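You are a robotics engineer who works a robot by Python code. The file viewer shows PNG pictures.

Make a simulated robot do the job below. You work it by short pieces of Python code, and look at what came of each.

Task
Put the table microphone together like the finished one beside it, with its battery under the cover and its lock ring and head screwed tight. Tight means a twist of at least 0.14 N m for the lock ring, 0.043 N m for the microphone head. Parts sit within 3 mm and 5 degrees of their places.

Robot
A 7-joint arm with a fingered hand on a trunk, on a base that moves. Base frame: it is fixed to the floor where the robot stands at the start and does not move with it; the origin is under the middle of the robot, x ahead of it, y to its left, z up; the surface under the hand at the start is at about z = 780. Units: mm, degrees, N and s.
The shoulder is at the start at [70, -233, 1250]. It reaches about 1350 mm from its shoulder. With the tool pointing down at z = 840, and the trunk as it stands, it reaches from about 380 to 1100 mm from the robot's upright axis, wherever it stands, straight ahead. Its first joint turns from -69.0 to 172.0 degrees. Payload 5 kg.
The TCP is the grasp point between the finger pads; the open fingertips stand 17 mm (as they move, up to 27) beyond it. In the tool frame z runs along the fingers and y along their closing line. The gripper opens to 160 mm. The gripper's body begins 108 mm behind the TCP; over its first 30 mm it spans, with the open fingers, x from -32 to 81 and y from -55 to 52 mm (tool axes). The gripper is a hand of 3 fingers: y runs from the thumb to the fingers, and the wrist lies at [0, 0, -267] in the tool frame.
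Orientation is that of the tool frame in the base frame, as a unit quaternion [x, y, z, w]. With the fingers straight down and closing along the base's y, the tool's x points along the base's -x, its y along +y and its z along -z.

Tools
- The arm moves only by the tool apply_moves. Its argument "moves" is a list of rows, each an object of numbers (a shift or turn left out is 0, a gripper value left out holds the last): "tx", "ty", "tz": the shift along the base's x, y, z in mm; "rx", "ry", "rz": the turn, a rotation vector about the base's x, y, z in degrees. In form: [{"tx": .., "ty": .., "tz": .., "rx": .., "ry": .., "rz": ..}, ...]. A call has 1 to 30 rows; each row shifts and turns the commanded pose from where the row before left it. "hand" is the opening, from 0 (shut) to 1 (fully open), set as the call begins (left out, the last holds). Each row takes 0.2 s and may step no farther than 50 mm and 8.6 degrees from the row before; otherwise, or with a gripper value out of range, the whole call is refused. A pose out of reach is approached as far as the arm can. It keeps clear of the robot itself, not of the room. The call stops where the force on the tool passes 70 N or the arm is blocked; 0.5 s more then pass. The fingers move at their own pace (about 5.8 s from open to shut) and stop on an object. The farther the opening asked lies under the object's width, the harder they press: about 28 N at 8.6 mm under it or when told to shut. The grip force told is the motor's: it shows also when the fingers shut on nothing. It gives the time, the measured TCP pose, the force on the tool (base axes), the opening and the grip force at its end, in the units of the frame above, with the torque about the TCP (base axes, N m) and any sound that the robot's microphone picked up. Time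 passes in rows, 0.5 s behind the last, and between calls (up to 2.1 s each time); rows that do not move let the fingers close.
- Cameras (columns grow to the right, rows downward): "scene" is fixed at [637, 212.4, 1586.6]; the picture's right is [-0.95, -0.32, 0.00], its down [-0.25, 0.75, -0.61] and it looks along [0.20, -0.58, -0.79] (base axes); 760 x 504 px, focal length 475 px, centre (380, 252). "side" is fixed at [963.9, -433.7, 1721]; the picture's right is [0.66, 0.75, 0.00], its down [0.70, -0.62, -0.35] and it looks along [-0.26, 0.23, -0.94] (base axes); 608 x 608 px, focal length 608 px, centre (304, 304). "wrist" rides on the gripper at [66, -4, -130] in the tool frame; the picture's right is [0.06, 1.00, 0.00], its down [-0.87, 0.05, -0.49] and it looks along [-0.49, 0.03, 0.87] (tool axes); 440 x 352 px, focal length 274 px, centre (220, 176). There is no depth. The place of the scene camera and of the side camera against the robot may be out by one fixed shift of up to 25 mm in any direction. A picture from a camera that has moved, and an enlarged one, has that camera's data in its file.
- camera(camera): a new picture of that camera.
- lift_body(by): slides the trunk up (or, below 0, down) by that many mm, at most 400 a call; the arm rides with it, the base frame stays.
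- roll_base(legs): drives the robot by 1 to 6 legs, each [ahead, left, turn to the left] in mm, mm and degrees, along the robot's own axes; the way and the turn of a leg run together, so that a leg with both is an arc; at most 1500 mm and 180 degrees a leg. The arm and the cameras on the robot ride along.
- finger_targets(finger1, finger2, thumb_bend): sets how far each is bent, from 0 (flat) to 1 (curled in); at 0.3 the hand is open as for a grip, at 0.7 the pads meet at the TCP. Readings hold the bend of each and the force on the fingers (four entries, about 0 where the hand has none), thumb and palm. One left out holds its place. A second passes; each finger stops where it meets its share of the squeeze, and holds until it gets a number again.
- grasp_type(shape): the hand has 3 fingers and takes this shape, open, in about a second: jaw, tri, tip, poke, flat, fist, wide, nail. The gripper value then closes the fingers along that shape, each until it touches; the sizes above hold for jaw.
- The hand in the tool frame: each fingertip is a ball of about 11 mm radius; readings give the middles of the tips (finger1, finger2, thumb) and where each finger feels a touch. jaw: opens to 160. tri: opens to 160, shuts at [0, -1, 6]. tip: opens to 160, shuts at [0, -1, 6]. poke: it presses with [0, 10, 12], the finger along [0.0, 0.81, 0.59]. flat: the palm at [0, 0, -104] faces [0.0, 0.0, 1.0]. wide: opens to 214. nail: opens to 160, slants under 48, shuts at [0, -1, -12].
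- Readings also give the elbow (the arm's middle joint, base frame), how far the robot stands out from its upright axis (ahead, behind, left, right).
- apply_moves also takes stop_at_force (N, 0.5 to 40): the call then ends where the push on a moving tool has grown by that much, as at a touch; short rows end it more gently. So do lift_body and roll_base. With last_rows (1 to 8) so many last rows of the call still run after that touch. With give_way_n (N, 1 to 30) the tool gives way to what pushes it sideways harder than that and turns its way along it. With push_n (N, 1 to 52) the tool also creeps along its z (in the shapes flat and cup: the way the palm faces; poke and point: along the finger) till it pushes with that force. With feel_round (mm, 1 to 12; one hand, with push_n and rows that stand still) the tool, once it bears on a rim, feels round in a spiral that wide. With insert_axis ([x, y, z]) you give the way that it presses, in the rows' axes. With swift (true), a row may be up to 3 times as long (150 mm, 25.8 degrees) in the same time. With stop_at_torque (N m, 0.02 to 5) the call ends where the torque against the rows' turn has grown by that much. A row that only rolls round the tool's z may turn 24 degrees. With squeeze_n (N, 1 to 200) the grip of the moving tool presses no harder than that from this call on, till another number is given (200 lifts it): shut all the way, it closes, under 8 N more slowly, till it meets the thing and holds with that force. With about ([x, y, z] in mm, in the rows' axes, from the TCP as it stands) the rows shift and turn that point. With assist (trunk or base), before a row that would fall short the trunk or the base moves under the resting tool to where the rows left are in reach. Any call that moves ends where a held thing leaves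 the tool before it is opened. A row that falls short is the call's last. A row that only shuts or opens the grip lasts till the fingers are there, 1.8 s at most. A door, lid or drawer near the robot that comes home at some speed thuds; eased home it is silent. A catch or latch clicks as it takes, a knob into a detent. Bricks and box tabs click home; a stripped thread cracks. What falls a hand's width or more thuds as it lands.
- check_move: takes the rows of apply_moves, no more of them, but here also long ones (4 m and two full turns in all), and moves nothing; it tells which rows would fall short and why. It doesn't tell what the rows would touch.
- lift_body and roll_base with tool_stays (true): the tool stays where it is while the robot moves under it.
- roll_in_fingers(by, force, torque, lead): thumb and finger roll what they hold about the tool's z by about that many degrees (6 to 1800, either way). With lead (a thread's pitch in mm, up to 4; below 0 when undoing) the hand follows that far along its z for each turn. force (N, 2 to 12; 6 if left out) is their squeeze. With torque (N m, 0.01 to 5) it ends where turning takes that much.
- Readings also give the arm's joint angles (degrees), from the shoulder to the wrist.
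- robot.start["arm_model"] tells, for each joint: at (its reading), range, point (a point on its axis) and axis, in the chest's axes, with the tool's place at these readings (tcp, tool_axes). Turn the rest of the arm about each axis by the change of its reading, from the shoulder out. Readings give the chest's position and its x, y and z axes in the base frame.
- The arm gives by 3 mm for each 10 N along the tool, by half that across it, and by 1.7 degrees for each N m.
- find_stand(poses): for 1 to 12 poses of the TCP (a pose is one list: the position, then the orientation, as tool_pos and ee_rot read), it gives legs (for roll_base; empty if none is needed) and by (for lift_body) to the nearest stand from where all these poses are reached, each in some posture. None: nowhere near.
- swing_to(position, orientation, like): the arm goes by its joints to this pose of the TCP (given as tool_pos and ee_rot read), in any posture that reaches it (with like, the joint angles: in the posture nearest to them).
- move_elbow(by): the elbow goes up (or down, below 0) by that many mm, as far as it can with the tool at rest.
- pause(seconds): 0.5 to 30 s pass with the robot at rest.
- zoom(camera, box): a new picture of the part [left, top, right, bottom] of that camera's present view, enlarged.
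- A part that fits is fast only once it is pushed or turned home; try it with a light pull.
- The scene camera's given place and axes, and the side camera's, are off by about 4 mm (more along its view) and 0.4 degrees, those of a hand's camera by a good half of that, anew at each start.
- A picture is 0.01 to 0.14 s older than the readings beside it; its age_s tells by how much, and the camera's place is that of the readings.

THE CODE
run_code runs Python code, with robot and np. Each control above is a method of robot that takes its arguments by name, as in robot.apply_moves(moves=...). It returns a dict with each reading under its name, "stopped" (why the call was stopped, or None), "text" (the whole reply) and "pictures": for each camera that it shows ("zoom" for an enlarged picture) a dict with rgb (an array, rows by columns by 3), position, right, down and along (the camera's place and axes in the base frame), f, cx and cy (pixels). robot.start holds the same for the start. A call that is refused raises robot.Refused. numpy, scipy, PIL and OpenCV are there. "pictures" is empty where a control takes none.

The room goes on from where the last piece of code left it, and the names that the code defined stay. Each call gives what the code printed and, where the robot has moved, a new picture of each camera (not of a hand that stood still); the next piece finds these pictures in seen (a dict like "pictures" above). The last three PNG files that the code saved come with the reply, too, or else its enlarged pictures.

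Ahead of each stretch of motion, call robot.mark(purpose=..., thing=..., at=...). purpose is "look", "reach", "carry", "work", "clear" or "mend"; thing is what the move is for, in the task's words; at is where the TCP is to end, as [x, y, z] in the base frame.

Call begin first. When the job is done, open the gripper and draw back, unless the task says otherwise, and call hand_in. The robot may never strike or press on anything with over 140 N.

Request:
begin()

```text
The code runs in /workdir/runs/start0.
time_s: 0.0
tool_pos: [648.9, -466.3, 1071.4]
ee_rot: [0.001, 1.0, 0.001, 0.001]
wrist_force: [-1.1, -0.2, 0.8]
torque: [-0.01, 0.02, 0.0]
finger_gap: 160.0
finger_force: 0.0
shape: jaw
bend: [0.3, 0.3, 0.3]
finger forces: [0.0, 0.0, 0.0, 0.0, 0.0, 0.1]
fingertips: [[15.1, 90.4, 7.9], [-15.1, 90.6, 6.5], [-0.7, -91.5, 5.1]]
joint angles: [-24.4, 135.8, 16.6, 115.7, -56.9, 29.4, 51.6]
elbow: [272.6, -618.0, 1608.0]
trunk travel left (down, up): [-640.0, 300.0]
robot x, y, heading: [-1.6, -3.2, -0.2]
stands out: [713.0, 280.0, 280.0, 726.0]
chest position: [4.5, -5.4, 1250.7]
chest axes: [[1.0, 0.0, -0.0033], [0.0, 1.0, 0.0049], [0.0033, -0.0049, 1.0]]
at 0 s; pictures: scene, wrist, side
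```

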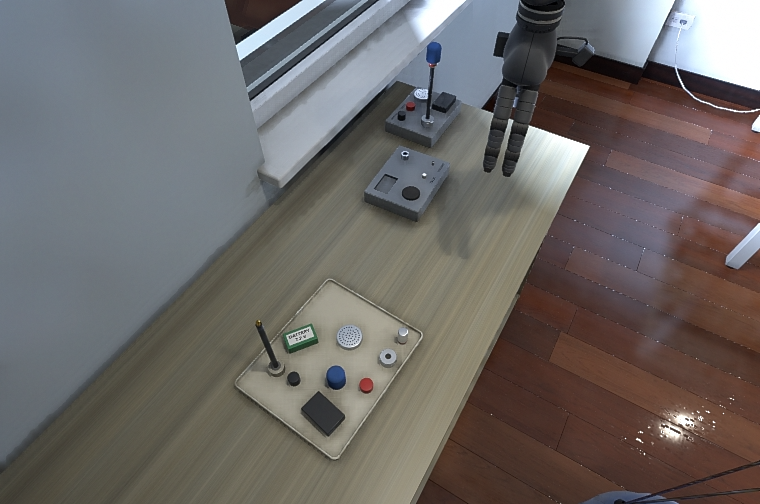

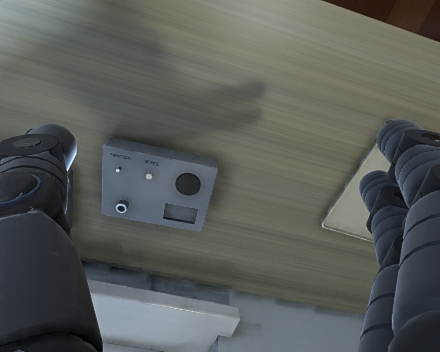

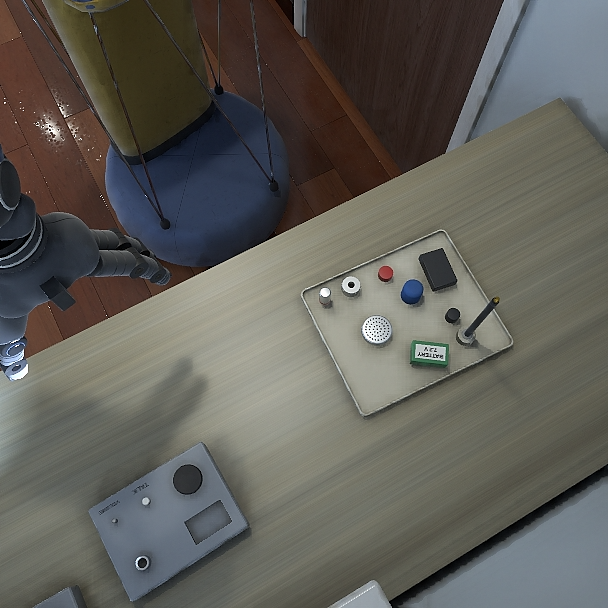

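```python
from PIL import Image
import json
def save(p,name,scale=1):
    im=Image.fromarray(p['rgb'].astype('uint8'))
    if scale!=1: im=im.resize((int(im.width*scale),int(im.height*scale)),Image.LANCZOS)
    im.save(name)
def Z(cam,box,name=None):
    r=robot.zoom(camera=cam,box=box); p=r['pictures']['zoom']
    if name: save(p,name)
    return p
z1=Z('scene',[370,30,490,150],'a.png')
z2=Z('scene',[350,130,460,230],'b.png')
z3=Z('scene',[225,270,435,470],'c.png')
print({k:(v if k!='rgb' else v.shape) for k,v in z1.items()})
print(robot.start.keys()); print(robot.start['arm_model'])
```

```text
{'position': array([ 637. ,  212.4, 1586.6]), 'right': array([-0.9479, -0.3186,  0.    ]), 'down': array([-0.2518,  0.7491, -0.6127]), 'along': array([ 0.1952, -0.5807, -0.7903]), 'f': 1995.6, 'cx': 170.0, 'cy': 932.4, 'age_s': 0.071, 'rgb': (504, 760, 3)}
dict_keys(['stopped', 'text', 'time_s', 'tool_pos', 'ee_rot', 'wrist_force', 'torque', 'finger_gap', 'finger_force', 'shape', 'bend', 'finger forces', 'fingertips', 'joint angles', 'elbow', 'trunk travel left (down, up)', 'robot x, y, heading', 'stands out', 'chest position', 'chest axes', 'pictures', 'arm_model'])
{'at': [-24.4, 135.78, 16.63, 115.69, -56.89, 29.44, 51.56], 'range': [[-66.0, 170.0], [-23.0, 147.0], [-147.0, 147.0], [2.0, 144.0], [-84.0, 84.0], [-115.0, 115.0], [-172.0, 172.0]], 'point': [[65.9, -139.1, 1.4], [65.9, -227.0, 1.9], [115.4, -344.0, 112.6], [267.0, -609.2, 362.9], [603.9, -423.8, 179.9], [640.6, -453.3, 98.3], [640.9, -453.8, 43.3]], 'axis': [[0.0, -1.0, 0.0049], [-0.912, 0.002, 0.4102], [0.2939, -0.6942, 0.657], [0.013, 0.6903, 0.7235], [0.6792, -0.5371, 0.5002], [0.6218, 0.7832, -0.0033], [0.0057, -0.0088, -0.9999]], 'slides': [False, False, False, False, False, False, False], 'tcp': [642.1, -455.7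, -168.4], 'tool_axes': [[-1.0, 0.0001, -0.0057], [0.0001, 1.0, -0.0088], [0.0057, -0.0088, -0.9999]]}
at 0 s; pictures: a.png, b.png, c.png
```

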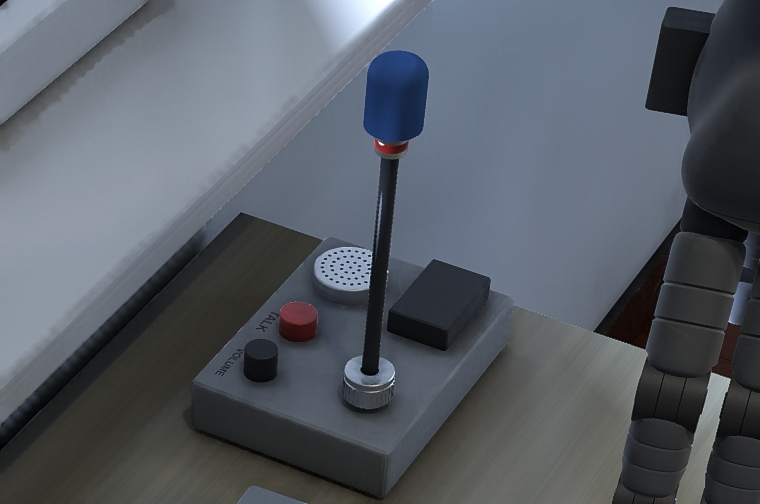

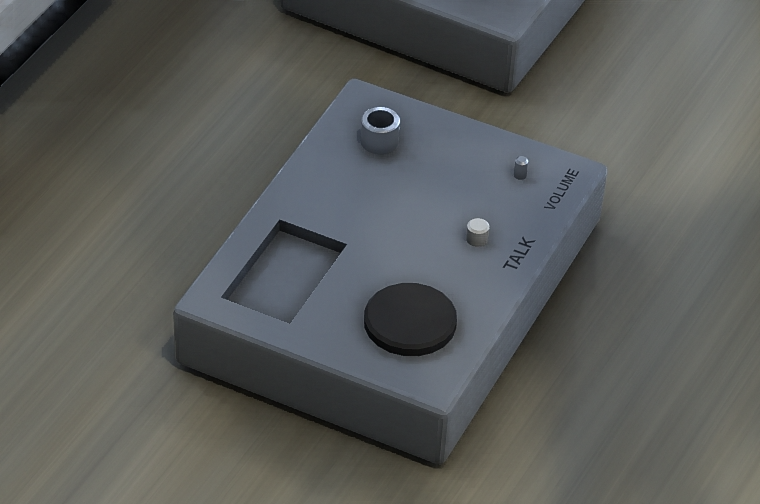

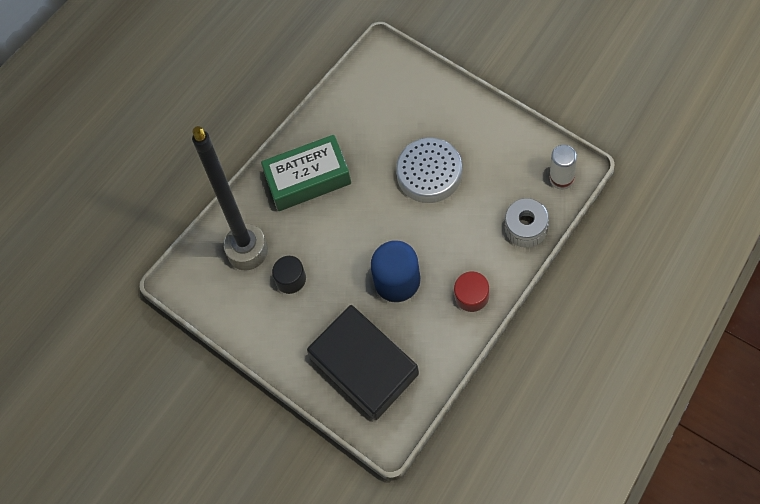

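```python
s1=Z('side',[80,430,260,608],'a.png')
s2=Z('side',[305,245,415,355],'b.png')
s3=Z('side',[395,240,525,380],'c.png')
print({k:(v if k!='rgb' else v.shape) for k,v in s1.items()})
```

```text
{'position': array([ 963.9, -433.7, 1721. ]), 'right': array([0.6603, 0.751 , 0.    ]), 'down': array([ 0.7042, -0.6191, -0.3475]), 'along': array([-0.261 ,  0.2295, -0.9377]), 'f': 2052.2, 'cx': 756.6, 'cy': -418.8, 'age_s': 0.082, 'rgb': (608, 608, 3)}
at 0 s; pictures: a.png, b.png, c.png
```

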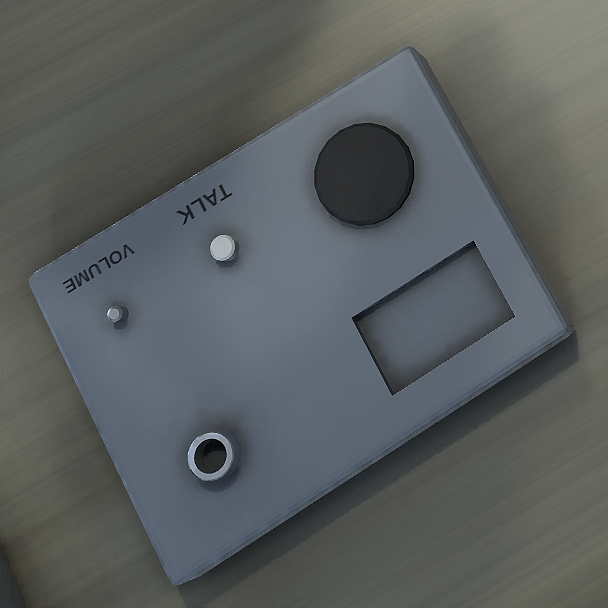

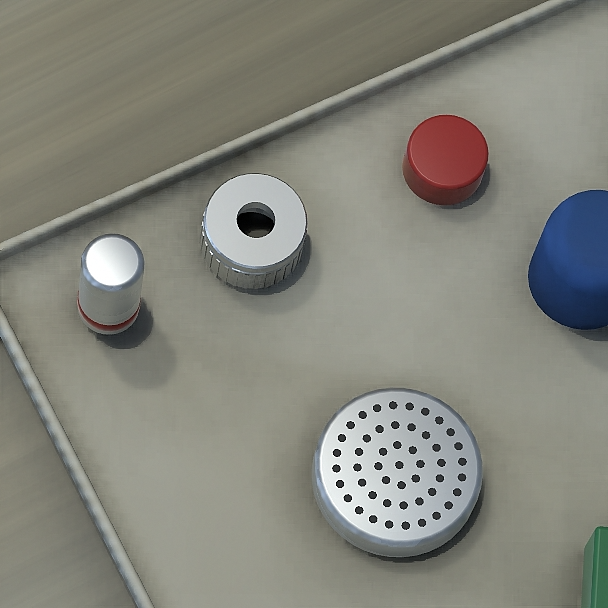

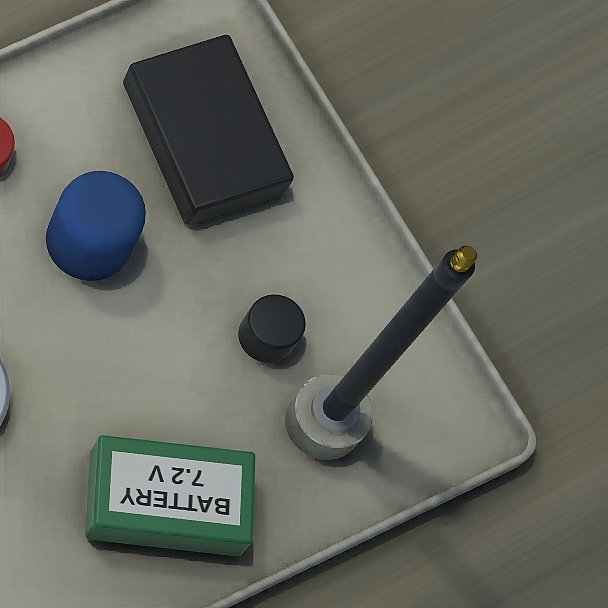

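```python
z4=Z('scene',[235,310,325,394],'a.png')
z5=Z('scene',[325,315,425,399],'b.png')
z6=Z('scene',[405,35,465,85],'c.png')
print(z4['f'],z5['f'],z6['f'])
```

```text
2850.9 2850.9 4789.5
at 0 s; pictures: a.png, b.png, c.png
```

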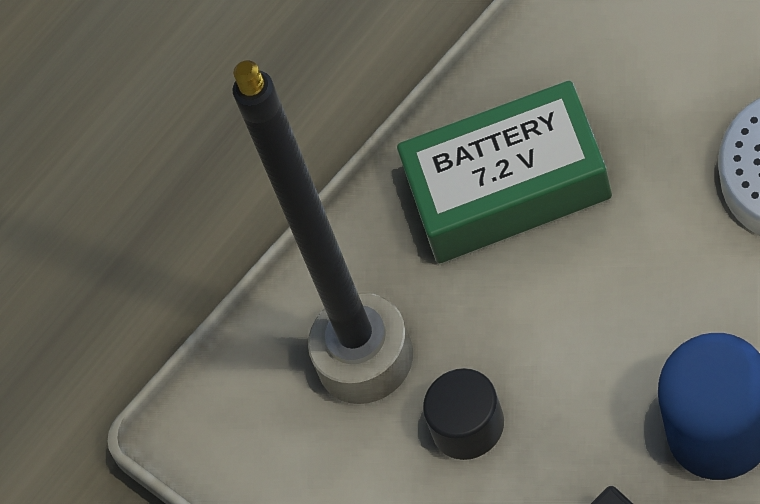

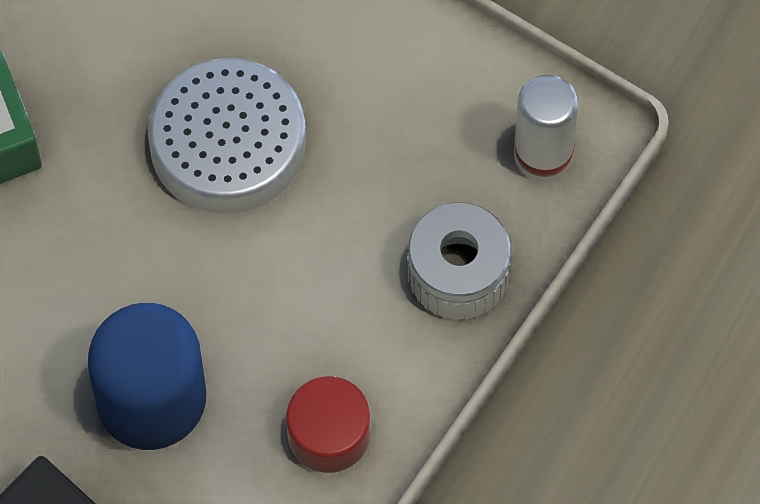

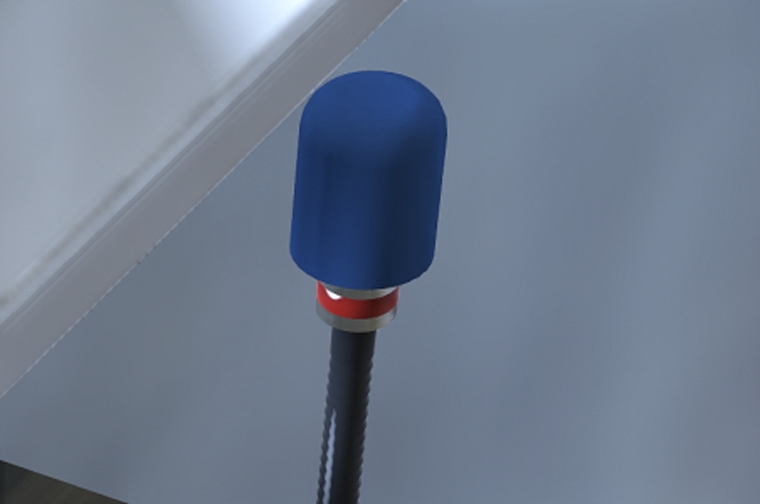

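```python
import cv2
from scipy.spatial.transform import Rotation as R
from scipy.optimize import least_squares
np.set_printoptions(precision=2,suppress=True,linewidth=160)
def ray(p,u,v):
    d=np.array(p['along'])+np.array(p['right'])*(u-p['cx'])/p['f']+np.array(p['down'])*(v-p['cy'])/p['f']
    return np.array(p['position'],float),d/np.linalg.norm(d)
def tri(*rs):
    A=np.zeros((3,3));b=np.zeros(3)
    for o,d in rs:
        M=np.eye(3)-np.outer(d,d);A+=M;b+=M@o
    x=np.linalg.solve(A,b)
    return x,[float(np.round(np.linalg.norm(np.cross(x-o,d)),2)) for o,d in rs]
def onz(p,u,v,z):
    o,d=ray(p,u,v);return o+d*(z-o[2])/d[2]
def proj(p,X):
    q=np.array(X,float)-p['position'];w=q@p['along']
    return np.stack([p['cx']+p['f']*(q@p['right'])/w,p['cy']+p['f']*(q@p['down'])/w],-1)
w1=Z('wrist',[95,130,225,234],'a.png')
zf=Z('scene',[455,110,550,185],'b.png')
sf=Z('side',[90,205,190,305],'c.png')
print({k:(v if k!='rgb' else v.shape) for k,v in w1.items()})
print('socket',tri(ray(z2,381,120),ray(s1,210,456)))
print('talk',tri(ray(z2,478,226),ray(s1,222,247)))
print('vol',tri(ray(z2,521,160),ray(s1,114,314)))
print('spk',tri(ray(z2,410,315),ray(s1,364,174)))
print('ring',tri(ray(z5,460,248),ray(s2,255,220)))
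print('head',tri(ray(z5,547,100),ray(s2,113,261)))
print('grille',tri(ray(z5,226,125),ray(s2,399,465)))
print('stemtop',tri(ray(z4,247,70),ray(s3,466,254)))
```

```text
{'position': array([ 583.6, -471.2, 1202.8]), 'right': array([-0.06,  1.  , -0.  ]), 'down': array([0.87, 0.05, 0.49]), 'along': array([ 0.49,  0.03, -0.87]), 'f': 927.5, 'cx': 423.1, 'cy': 155.7, 'age_s': 0.094, 'rgb': (352, 440, 3)}
socket (array([ 854.82, -621.24,  851.5 ]), [0.41, 0.41])
talk (array([ 794.32, -572.39,  846.6 ]), [0.73, 0.73])
vol (array([ 786.84, -619.76,  847.81]), [0.88, 0.88])
spk (array([ 808.65, -512.23,  843.09]), [0.3, 0.3])
ring (array([ 738.91, -135.89,  822.82]), [0.11, 0.11])
head (array([ 726.52, -180.35,  841.17]), [0.18, 0.18])
grille (array([ 818.92, -154.24,  816.65]), [0.31, 0.31])
stemtop (array([917.06, -56.75, 976.32]), [1.39, 1.39])
at 0 s; pictures: a.png, b.png, c.png
```

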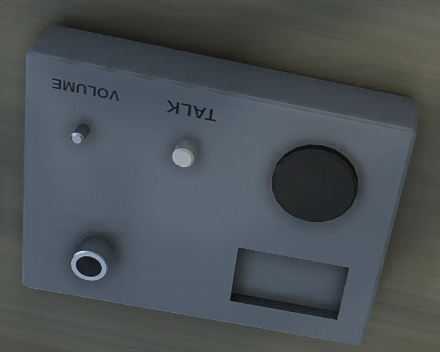

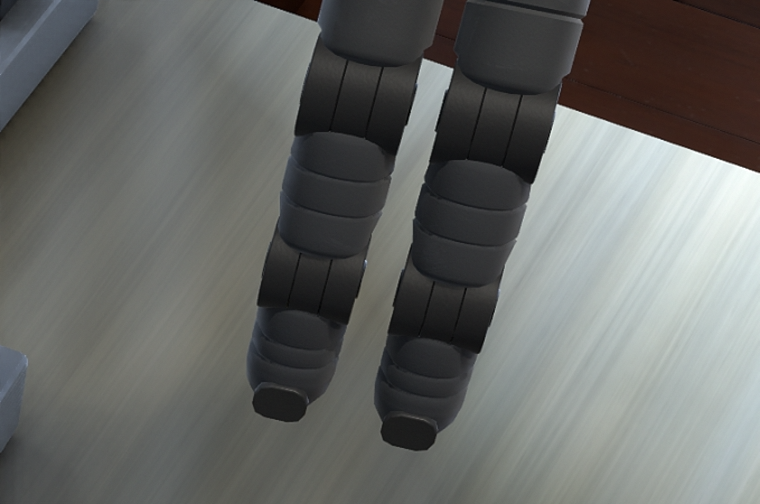

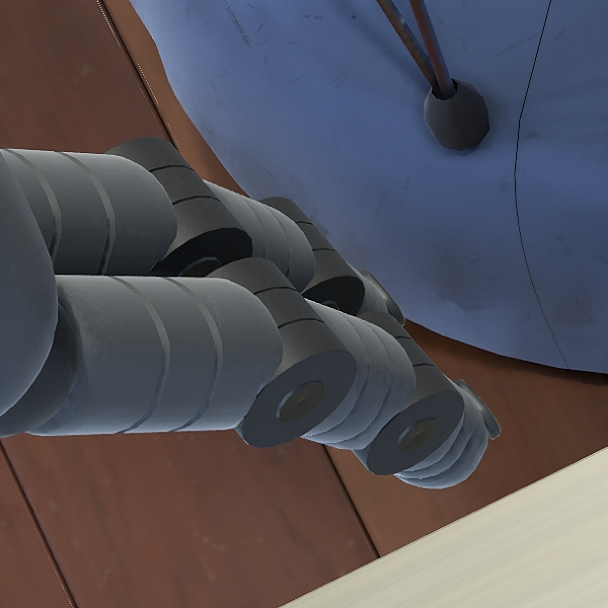

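```python
st=robot.start
def tips(r):
    Rm=R.from_quat(r['ee_rot']); return np.array(r['tool_pos'])+Rm.apply(np.array(r['fingertips']))
T=tips(st); print(T)
print(proj(zf,T)); print(proj(sf,T))
for n,(u,v),X in [('socket',(88,265),[854.82,-621.24,851.5]),('talk',(183,157),[794.32,-572.39,846.6]),('vol',(76,138),[786.84,-619.76,847.81]),('spk',(315,187),[808.65,-512.23,843.09])]:
    for dz in (0,-10,-20,-25):
        print(n,dz,onz(w1,u,v,X[2]+dz)-X)
np.set_printoptions(precision=4)
print({k:v for k,v in w1.items() if k!='rgb'}); print(st['ee_rot'],st['tool_pos'])
np.set_printoptions(precision=2)
def draw(p,pts,name,r=None,scale=1):
    im=p['rgb'].astype('uint8').copy()
    if scale!=1: im=cv2.resize(im,None,fx=scale,fy=scale,interpolation=cv2.INTER_CUBIC)
    for X in pts:
        u=proj(p,X)*scale
        if r: 
            rr=r*p['f']/((X-p['position'])@p['along'])*scale
            cv2.circle(im,(int(u[0]),int(u[1])),int(rr),(255,0,0),1)
        cv2.circle(im,(int(u[0]),int(u[1])),1,(255,255,0),-1)
    Image.fromarray(im).save(name)
draw(zf,T,'a.png',11);draw(sf,T,'b.png',11)
```

```text
[[ 634.   -375.85 1063.65]
 [ 664.19 -375.72 1065.11]
 [ 649.43 -557.79 1066.12]]
[[362.2  448.37]
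 [236.65 416.16]
 [423.1  -14.37]]
[[ 401.09  397.01]
 [ 494.13  502.41]
 [-363.31 1060.8 ]]
socket 0 [-4.39  9.73  0.  ]
socket -10 [  3.21   5.73 -10.  ]
socket -20 [ 10.8    1.74 -20.  ]
socket -25 [ 14.6   -0.26 -25.  ]
talk 0 [-2.04  7.67  0.  ]
talk -10 [  3.81   5.05 -10.  ]
talk -20 [  9.67   2.42 -20.  ]
talk -25 [ 12.6    1.11 -25.  ]
vol 0 [-1.99  9.5   0.  ]
vol -10 [  3.68   5.58 -10.  ]
vol -20 [  9.35   1.67 -20.  ]
vol -25 [ 12.18  -0.29 -25.  ]
spk 0 [-2.21  5.44 -0.  ]
spk -10 [  3.98   4.45 -10.  ]
spk -20 [ 10.18   3.46 -20.  ]
spk -25 [ 13.27   2.96 -25.  ]
{'position': array([ 583.6, -471.2, 1202.8]), 'right': array([-0.0612,  0.9982, -0.0001]), 'down': array([0.8684, 0.0533, 0.4931]), 'along': array([ 0.4922,  0.0301, -0.87  ]), 'f': 927.5, 'cx': 423.1, 'cy': 155.7, 'age_s': 0.094}
[0.001, 1.0, 0.001, 0.001] [648.9, -466.3, 1071.4]
at 0 s; pictures: a.png, b.png
```

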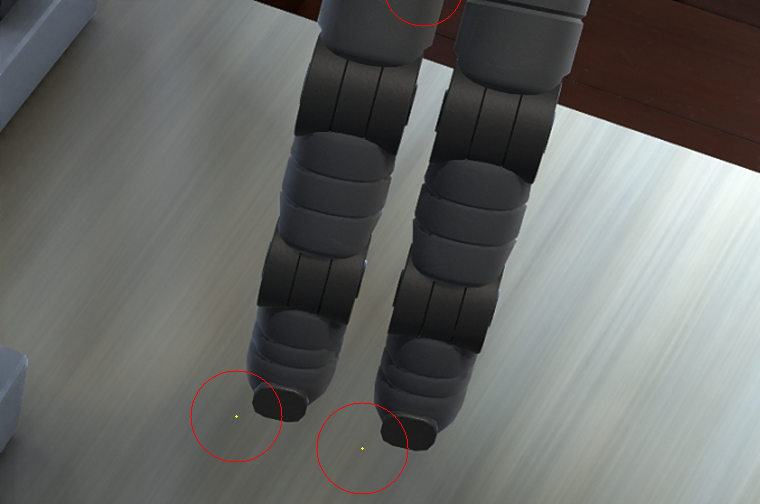

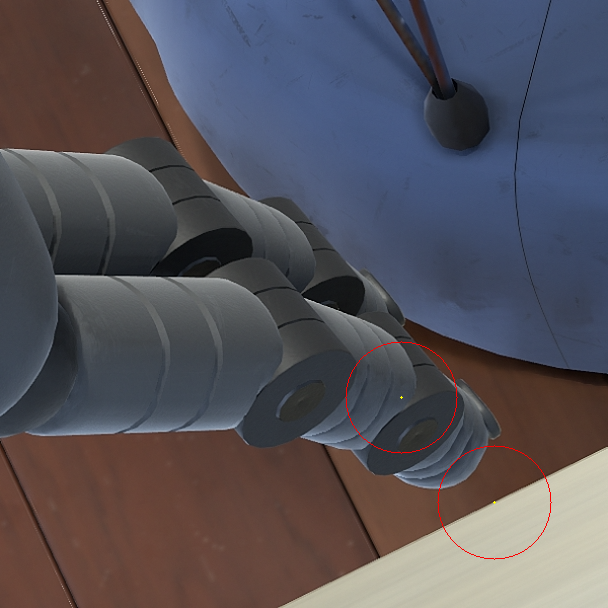

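```python
x,e=tri(ray(zf,292,366),ray(sf,434,433)); print(x,e,T[1]-x)
# 6x zooms of base
sB1=Z('side',[85,480,185,580],'a.png')
sB2=Z('side',[155,450,255,550],'b.png')
zB=Z('scene',[345,142,471,226],'c.png')
```

```text
[ 653.99 -377.11 1082.69] [0.43, 0.43] [ 10.2    1.4  -17.58]
at 0 s; pictures: a.png, b.png, c.png
```

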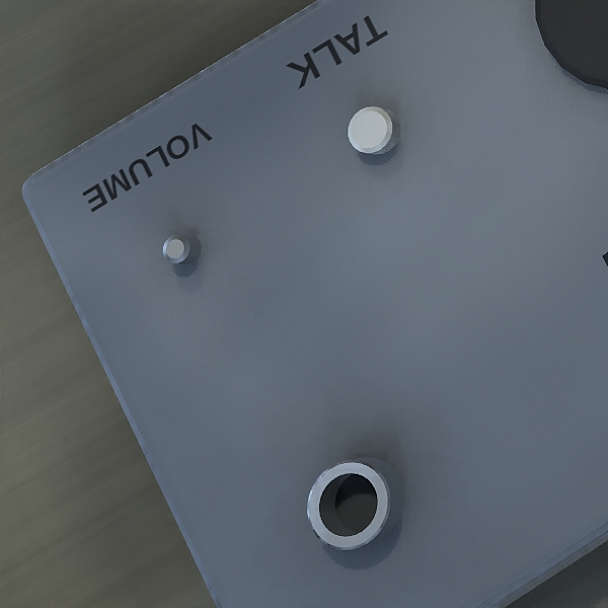

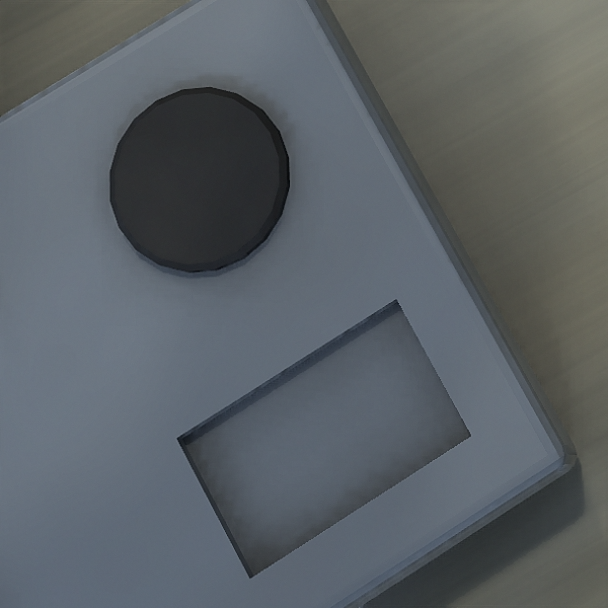

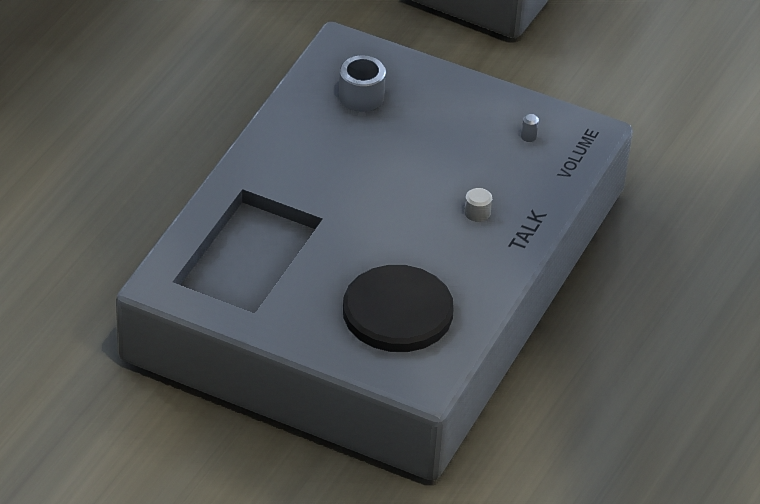

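```python
SH=np.array([10,2,-20.])
def t2(pa,a,pb,b,n=''):
    x,e=tri(ray(pa,*a),ray(pb,*b)); x=x+SH; print(n,x,e); return x
pk=np.array([t2(zB,a,sB2,b,'pocket') for a,b in [((243,190),(250,578)),((323,219),(177,438)),((254,311),(398,300)),((173,283),(471,436))]])
def rect(c):
    print('centre',c.mean(0))
    for i in range(4):
        d=c[(i+1)%4]-c[i]; print(' len',round(np.linalg.norm(d[:2]),1),'ang',round(np.degrees(np.arctan2(d[1],d[0])),1))
rect(pk)
t2(zB,(363,70),sB1,(348,505),'socket top');t2(zB,(479,196),sB1,(370,130),'talk');t2(zB,(531,119),sB1,(175,249),'vol');t2(zB,(398,303),sB2,(197,180),'spk')
bt=np.array([t2(z4,a,s3,b,'batt') for a,b in [((398,145),(253,542)),((571,81),(92,529)),((606,165),(98,436)),((430,233),(256,451))]]);rect(bt)
lb=np.array([t2(z4,a,s3,b,'label') for a,b in [((417,153),(240,526)),((562,98),(109,513)),((585,158),(112,452)),((438,213),(242,464))]]);rect(lb)
zc=Z('scene',[270,360,396,444],'a.png')
sc=Z('side',[390,235,490,335],'b.png')
sd=Z('side',[405,280,505,380],'c.png')
```

```text
pocket [ 892.85 -554.4   817.82] [0.11, 0.11]
pocket [ 859.01 -548.63  818.21] [0.27, 0.27]
pocket [ 868.55 -492.88  819.4 ] [0.03, 0.03]
pocket [ 902.03 -498.88  817.53] [0.02, 0.02]
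centre [ 880.61 -523.7   818.24]
 len 34.3 ang 170.3
 len 56.6 ang 80.3
 len 34.0 ang -10.2
 len 56.3 ang -99.4
socket top [ 864.95 -619.16  831.92] [0.36, 0.36]
talk [ 804.52 -570.54  826.82] [0.47, 0.47]
vol [ 796.6  -617.92  827.39] [0.68, 0.68]
spk [ 818.5  -510.66  822.75] [0.45, 0.45]
batt [ 941.71 -113.47  804.37] [1.25, 1.25]
batt [ 901.64 -151.27  801.91] [0.55, 0.55]
batt [ 879.24 -126.86  805.58] [0.54, 0.54]
batt [919.51 -89.56 806.5 ] [1.21, 1.21]
centre [ 910.53 -120.29  804.59]
 len 55.1 ang -136.7
 len 33.1 ang 132.5
 len 54.9 ang 42.8
 len 32.6 ang -47.1
label [ 934.87 -112.77  804.75] [1.06, 1.06]
label [ 901.36 -143.68  804.46] [0.91, 0.91]
label [ 886.45 -127.2   804.95] [0.75, 0.75]
label [919.85 -96.4  806.16] [0.87, 0.87]
centre [ 910.63 -120.01  805.08]
 len 45.6 ang -137.3
 len 22.2 ang 132.1
 len 45.4 ang 42.7
 len 22.2 ang -47.5
at 0 s; pictures: a.png, b.png, c.png
```

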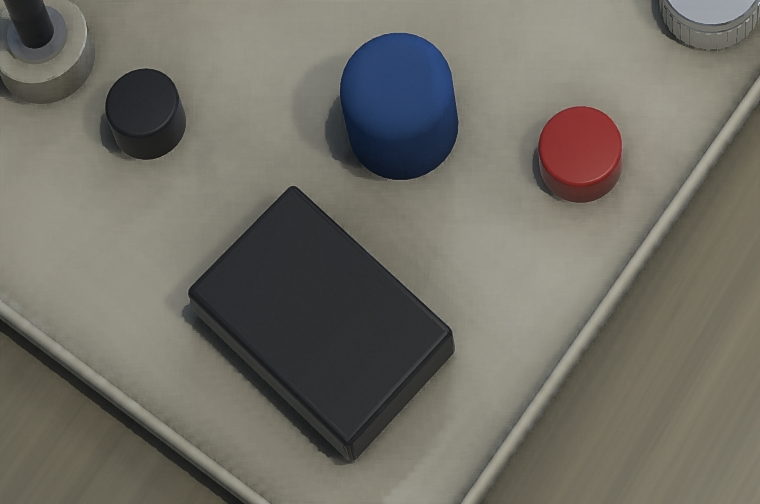

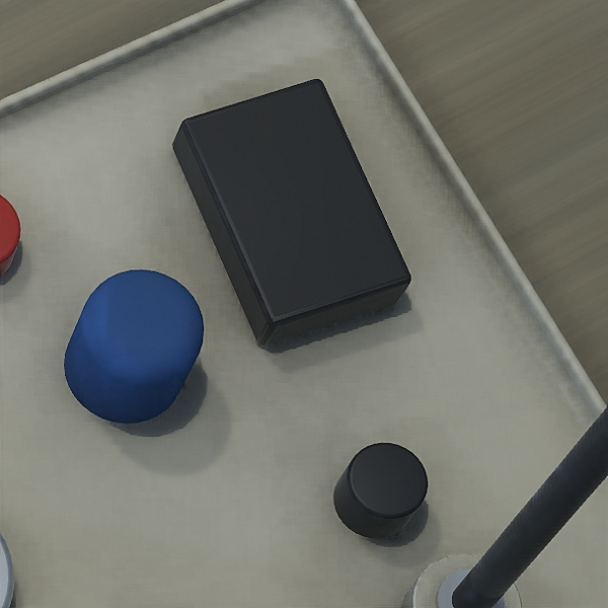

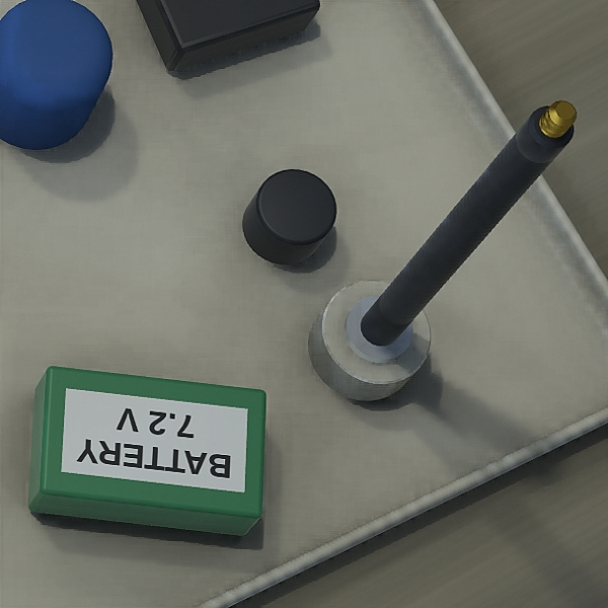

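```python
cv=np.array([t2(zc,a,sc,b,'cover') for a,b in [((293,185),(274,322)),((453,331),(182,120)),((350,442),(321,78)),((187,293),(411,278))]]);rect(cv)
P={}
P['knob']=t2(zc,(143,101),sd,(297,206),'knob top')
P['red']=t2(z5,(329,416),s2,(447,151),'red top')
P['ring']=t2(z5,(460,248),s2,(255,220),'ring top')
P['head']=t2(z5,(547,99),s2,(113,260),'head top')
P['grille']=t2(z5,(226,125),s2,(399,465),'grille top')
P['foam']=t2(zc,(397,80),sc,(143,318),'foam top')
P['stemtop']=t2(z4,(247,71),sd,(563,112),'stem top')
P['stemsh']=t2(z4,(253,88),sd,(552,127),'stem shoulder')
P['stembot']=t2(z4,(355,331),sd,(380,327),'stem foot')
P['holder']=t2(z4,(357,338),sd,(376,333),'holder top')
def dia(p,px,X): return px*np.linalg.norm(X-SH-p['position'])*(( (X-SH-p['position'])@p['along'])/np.linalg.norm(X-SH-p['position']))/p['f']
for n,p,px in [('knob',zc,74),('red',z5,83),('ring',z5,102),('head',z5,61),('grille',z5,157),('foam',zc,114),('stemtop',z4,27),('stemsh',z4,41),('stembot',z4,59),('holder',z4,97)]:
    print(n,round(dia(p,px,P[n]),1))
print('ring hole',dia(z5,38,P['ring']),'stem',dia(z4,36,P['stembot']))
print('socket',dia(sB1,81,np.array([865,-619,832])),dia(sB1,58,np.array([865,-619,832])),'talk',dia(sB1,44,np.array([804.5,-570.5,827])),'vol',dia(sB1,25,np.array([796.6,-618,827])),'spk',dia(sB2,178,np.array([818.5,-510.7,823])))
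t2(z4,(610,198),sd,(30,512),'batt bottom? (diff corner)')
t2(zc,(454,352),sc,(173,148),'cover bottom')
t2(zB,(435,486),s1,(424,60),'base bottom?')
```

```text
cover [840.38 -37.73 802.95] [1.0, 1.0]
cover [783.62 -14.32 802.9 ] [0.68, 0.68]
cover [799.09  21.8  803.66] [1.31, 1.31]
cover [855.6   -1.23 802.16] [0.7, 0.7]
centre [819.67  -7.87 802.92]
 len 61.4 ang 157.6
 len 39.3 ang 66.8
 len 61.0 ang -22.2
 len 39.5 ang -112.6
knob top [890.33 -46.88 802.49] [1.16, 1.16]
red top [768.77 -75.61 798.53] [0.3, 0.3]
ring top [ 748.91 -133.89  802.82] [0.11, 0.11]
head top [ 736.5  -178.33  821.84] [0.21, 0.21]
grille top [ 828.92 -152.24  796.65] [0.31, 0.31]
foam top [820.26 -69.27 819.57] [0.5, 0.5]
stem top [927.11 -54.46 956.29] [1.56, 1.56]
stem shoulder [927.39 -54.47 947.69] [1.53, 1.53]
stem foot [927.15 -55.64 804.8 ] [1.11, 1.11]
holder top [927.36 -55.58 800.07] [1.08, 1.08]
knob 20.8
red 23.3
ring 29.5
head 17.8
grille 47.2
foam 31.5
stemtop 6.6
stemsh 10.1
stembot 16.8
holder 27.8
ring hole 11.006721681770887 stem 10.273142101526034
socket 17.548512953438006 12.565601867893884 talk 9.909035841905792 vol 5.570311654033568 spk 40.75253140227396
batt bottom? (diff corner) [ 895.   -140.71  747.76] [4.86, 4.86]
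cover bottom [784.33 -14.18 785.88] [0.67, 0.67]
base bottom? [ 789.63 -464.94  781.09] [0.35, 0.35]
at 0 s; pictures: none, as the robot has not moved
```

```python
zm=Z('scene',[380,80,470,150],'a.png')
ss=Z('side',[310,508,410,608],'b.png')
zs=Z('scene',[230,120,356,204],'c.png')
S0=st['pictures']['scene'];D0=st['pictures']['side'];W0=st['pictures']['wrist']
```

```text
at 0 s; pictures: a.png, b.png, c.png
```

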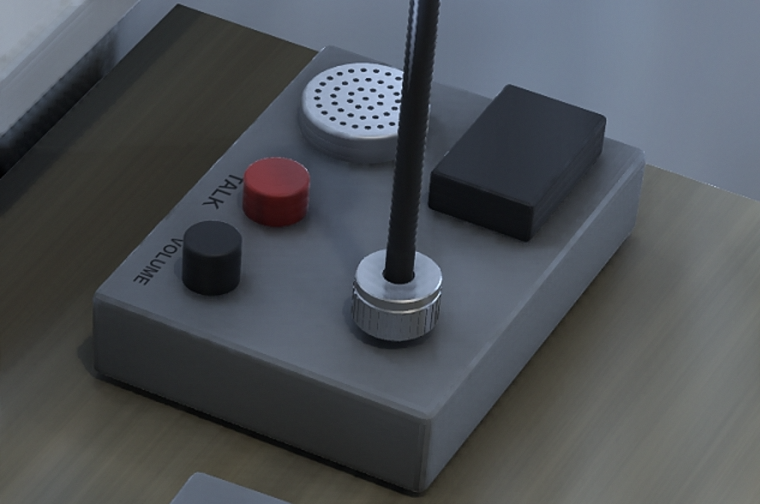

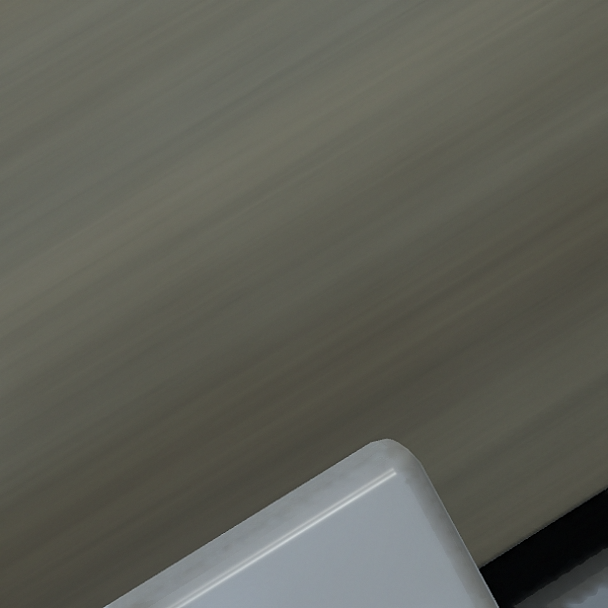

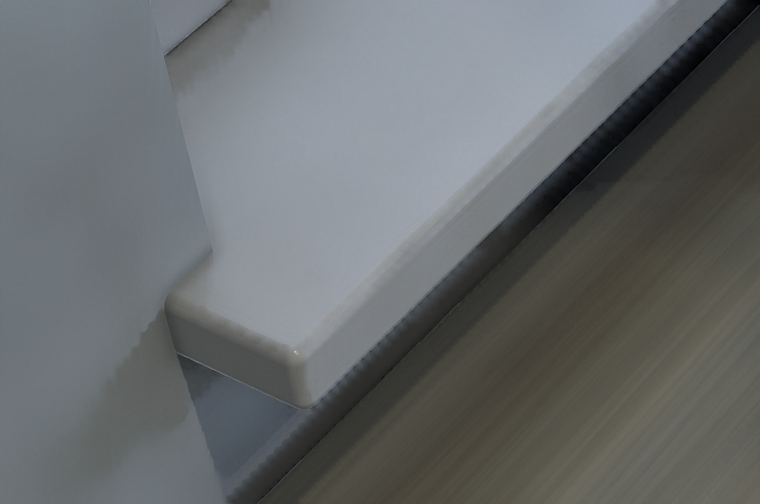

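```python
sill=t2(zs,(298,357),ss,(392,452),'sill corner')
def oz(p,u,v,z): return onz(p,u,v,z-SH[2])+SH
print('sill edge',oz(zs,680,0,sill[2]),'wall',oz(zs,168,300,sill[2]))
for n,uv in [('c1',(93,296)),('c2',(430,420)),('c3',(645,150)),('c4',(325,46))]: print(n,oz(zm,*uv,818))
for n,uv in [('c1',(116,298)),('c2',(441,421)),('c3',(632,126)),('c4',(328,21))]: print('ours',n,oz(zB,*uv,818))
def circ(c,d,z,n=48): 
    a=np.linspace(0,2*np.pi,n); return np.stack([c[0]+d/2*np.cos(a),c[1]+d/2*np.sin(a),np.full(n,z)],1)
def over(p,curves,name,sh=None,scale=1):
    sh=SH if sh is None else sh
    im=p['rgb'].astype('uint8').copy()
    if scale!=1: im=cv2.resize(im,None,fx=scale,fy=scale,interpolation=cv2.INTER_CUBIC)
    for c in curves:
        u=proj(p,np.array(c)-sh)*scale-0.5
        cv2.polylines(im,[np.round(u*16).astype(np.int32)],False,(255,255,0),1,cv2.LINE_AA,4)
    Image.fromarray(im).save(name)
D=dict(knob=20.8,red=23.3,ring=29.5,head=17.8,grille=47.2,foam=32,holder=27.8)
cs=[]
for n,d in D.items(): cs+= [circ(P[n],d,P[n][2]),circ(P[n],d,785)]
over(z5,cs,'a.png');over(s2,cs,'b.png');over(s3,cs,'c.png')
```

```text
sill corner [1077.56 -407.02  876.43] [0.26, 0.26]
sill edge [1024.27 -635.94  876.43] wall [1133.66 -418.69  876.43]
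c1 [ 953.31 -737.74  818.  ]
c2 [ 823.54 -709.81  818.  ]
c3 [ 787.96 -884.4   818.  ]
c4 [ 917.54 -910.76  818.  ]
ours c1 [ 919.22 -484.39  818.  ]
ours c2 [ 789.   -463.44  818.  ]
ours c3 [ 760.83 -636.61  818.  ]
ours c4 [ 891.27 -658.7   818.  ]
at 0 s; pictures: a.png, b.png, c.png
```

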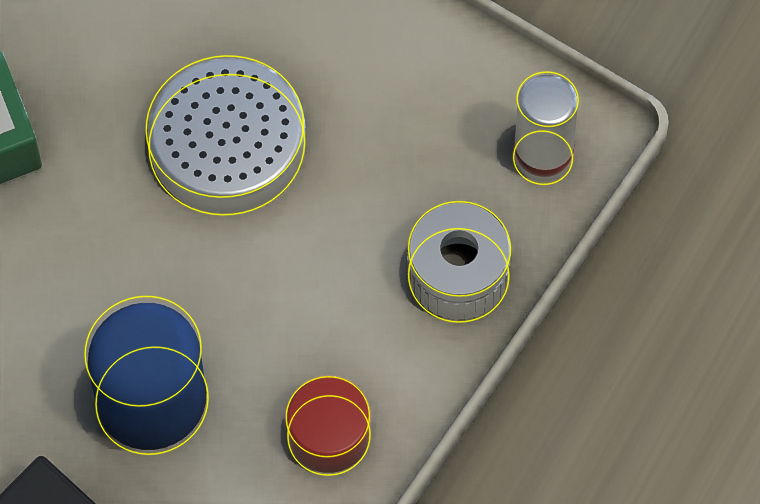

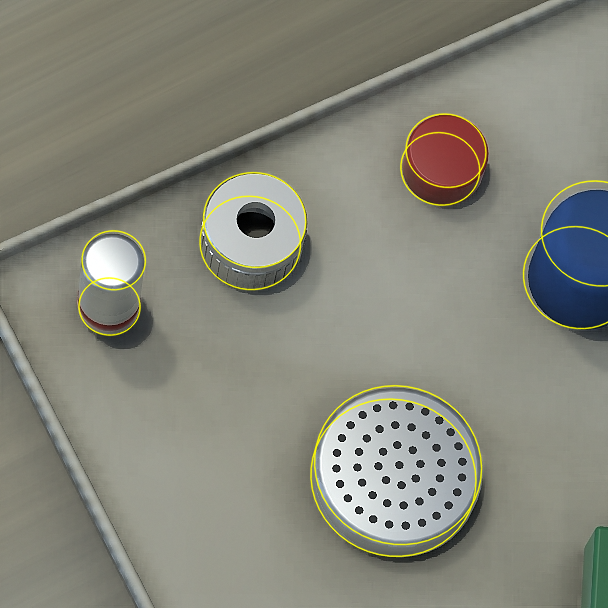

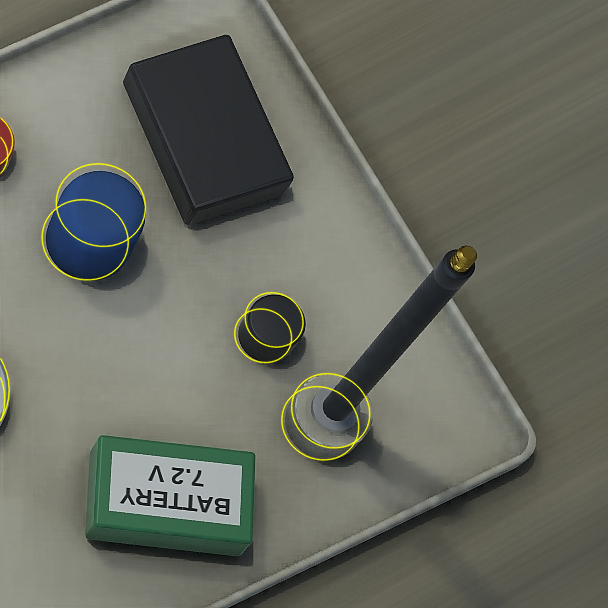

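```python
from scipy.spatial.transform import Slerp
R0=R.from_quat([0,1,0,0])
def ori(psi,tilt=0):
    # yaw about base z; tilt about tool y (positive: wrist leans to the tool's +x side)
    return R.from_euler('z',psi,degrees=True)*R0*R.from_euler('y',-tilt,degrees=True)
last=dict(st); LOG=[]
def show(r):
    Rm=R.from_quat(r['ee_rot']); e=(Rm*R0.inv()).as_euler('ZYX',degrees=True)
    print('t',r['time_s'],'pos',r['tool_pos'],'ypr',e,'F',r['wrist_force'],'T',r['torque'],'gap',r['finger_gap'],'grip',r['finger_force'],'stop',r['stopped'])
    print('  tips',r['fingertips'],'ff',r['finger forces'],'q',r['joint angles'])
    for k in r:
        if k not in st and k not in('text',): print('  ',k,':',r[k])
def do(f,quiet=False,**kw):
    global last
    r=f(**kw); last=r; LOG.append(r)
    if not quiet: show(r)
    return r
def pos(): return np.array(last['tool_pos'],float)
def rot(): return R.from_quat(last['ee_rot'])
def smooth(pts,rad):
    pts=[np.array(p,float) for p in pts]; out=[pts[0]]
    for i in range(1,len(pts)-1):
        a,b,c=pts[i-1],pts[i],pts[i+1]
        la,lc=np.linalg.norm(a-b),np.linalg.norm(c-b)
        ra=min(rad,la*0.5); rc=min(rad,lc*0.5)
        p0=b+(a-b)/la*ra; p2=b+(c-b)/lc*rc
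        for t in np.linspace(0,1,12): out.append((1-t)**2*p0+2*t*(1-t)*b+t*t*p2)
    out.append(pts[-1]); return np.array(out)
def plan(wps,Rt=None,step=38,rad=60,rspan=(0,1),nmin=2,p0=None,r0=None):
    p0=pos() if p0 is None else p0; r0=rot() if r0 is None else r0
    Rt=r0 if Rt is None else Rt
    path=smooth([p0]+list(wps),rad); s=np.r_[0,np.cumsum(np.linalg.norm(np.diff(path,axis=0),axis=1))]
    rv=(Rt*r0.inv()).as_rotvec(degrees=True)
    for n in range(nmin,31):
        k=np.arange(n)+0.5; w=np.minimum(1,np.minimum(k,n-k)/2.5); u=np.r_[0,np.cumsum(w)]/w.sum()
        Pp=np.stack([np.interp(u*s[-1],s,path[:,i]) for i in range(3)],1)
        f=np.clip((u-rspan[0])/(rspan[1]-rspan[0]),0,1)
        d=np.diff(Pp,axis=0); dr=np.diff(f)[:,None]*rv
        if np.linalg.norm(d,axis=1).max()<=step and np.linalg.norm(dr,axis=1).max()<=8.0: break
    return [dict(tx=float(a[0]),ty=float(a[1]),tz=float(a[2]),rx=float(b[0]),ry=float(b[1]),rz=float(b[2])) for a,b in zip(d,dr)]
def go(wps,Rt=None,step=38,rad=60,rspan=(0,1),nmin=2,still=0,**kw):
    return do(robot.apply_moves,moves=plan(wps,Rt,step,rad,rspan,nmin)+[{'tz':0}]*still,**kw)
tgt=[910.6,-120.1,868]
rows=plan([[900,-132,940],tgt],ori(42.7),step=34,rspan=(0,.85))
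print(len(rows),robot.check_move(moves=rows)['text'])
robot.mark(purpose='reach',thing='battery',at=[910.6,-120.1,812])
r=do(robot.apply_moves,moves=rows,hand=48/160)
print(r['text'])
```

```text
18 would fall short: row 12, 13, 14, 15, 16, 17 (row 12: joint 1, 2 at its end (1 is at the shoulder); short by 31.0 mm and 3.0 degrees; another posture of the arm reaches the last pose; with assist the robot looks for a place from which the rows are in reach)
fingertips at the last pose, as now bent (base frame): [[838.0, -64.0, 863.0], [860.0, -43.0, 863.0], [972.0, -187.0, 865.0]]
t 3.5 pos [829.3, -222.6, 975.8] ypr [31.8  -0.25  0.05] F [0.6, 0.0, -0.4] T [0.02, -0.06, 0.01] gap 48.2 grip 0.1 stop None
  tips [[14.3, 34.3, 5.3], [-15.4, 34.3, 5.5], [0.2, -35.3, 4.8]] ff [0.1, 0.0, 0.1, 0.0, 0.0, 0.1] q [-66.1, 146.7, 62.4, 94.2, -74.6, 18.3, 26.8]
   out of reach, approached as far as the arm can : row 12 (row 12: joint 1, 2 at its end (1 is at the shoulder); short by 31.0 mm and 3.0 degrees)
   joints allow a turn about the tool's z of : [140.0, -190.0]
time_s: 3.5
tool_pos: [829.3, -222.6, 975.8]
ee_rot: [-0.274, 0.962, 0.001, 0.002]
wrist_force: [0.6, 0.0, -0.4]
torque: [0.02, -0.06, 0.01]
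finger_gap: 48.2
finger_force: 0.1
shape: jaw
bend: [0.58, 0.58, 0.58]
finger forces: [0.1, 0.0, 0.1, 0.0, 0.0, 0.1]
fingertips: [[14.3, 34.3, 5.3], [-15.4, 34.3, 5.5], [0.2, -35.3, 4.8]]
joint angles: [-66.1, 146.7, 62.4, 94.2, -74.6, 18.3, 26.8]
elbow: [522.6, -513.3, 1431.0]
out of reach, approached as far as the arm can: row 12 (row 12: joint 1, 2 at its end (1 is at the shoulder); short by 31.0 mm and 3.0 degrees)
joints allow a turn about the tool's z of: [140.0, -190.0]
trunk travel left (down, up): [-640.0, 300.0]
robot x, y, heading: [-1.6, -3.2, -0.2]
stands out: [889.0, 280.0, 280.0, 618.0]
chest position: [5.9, -4.1, 1250.6]
chest axes: [[1.0, 0.0001, -0.0049], [-0.0001, 1.0, 0.0037], [0.0049, -0.0037, 1.0]]
at 4 s; pictures: scene, wrist, side
```

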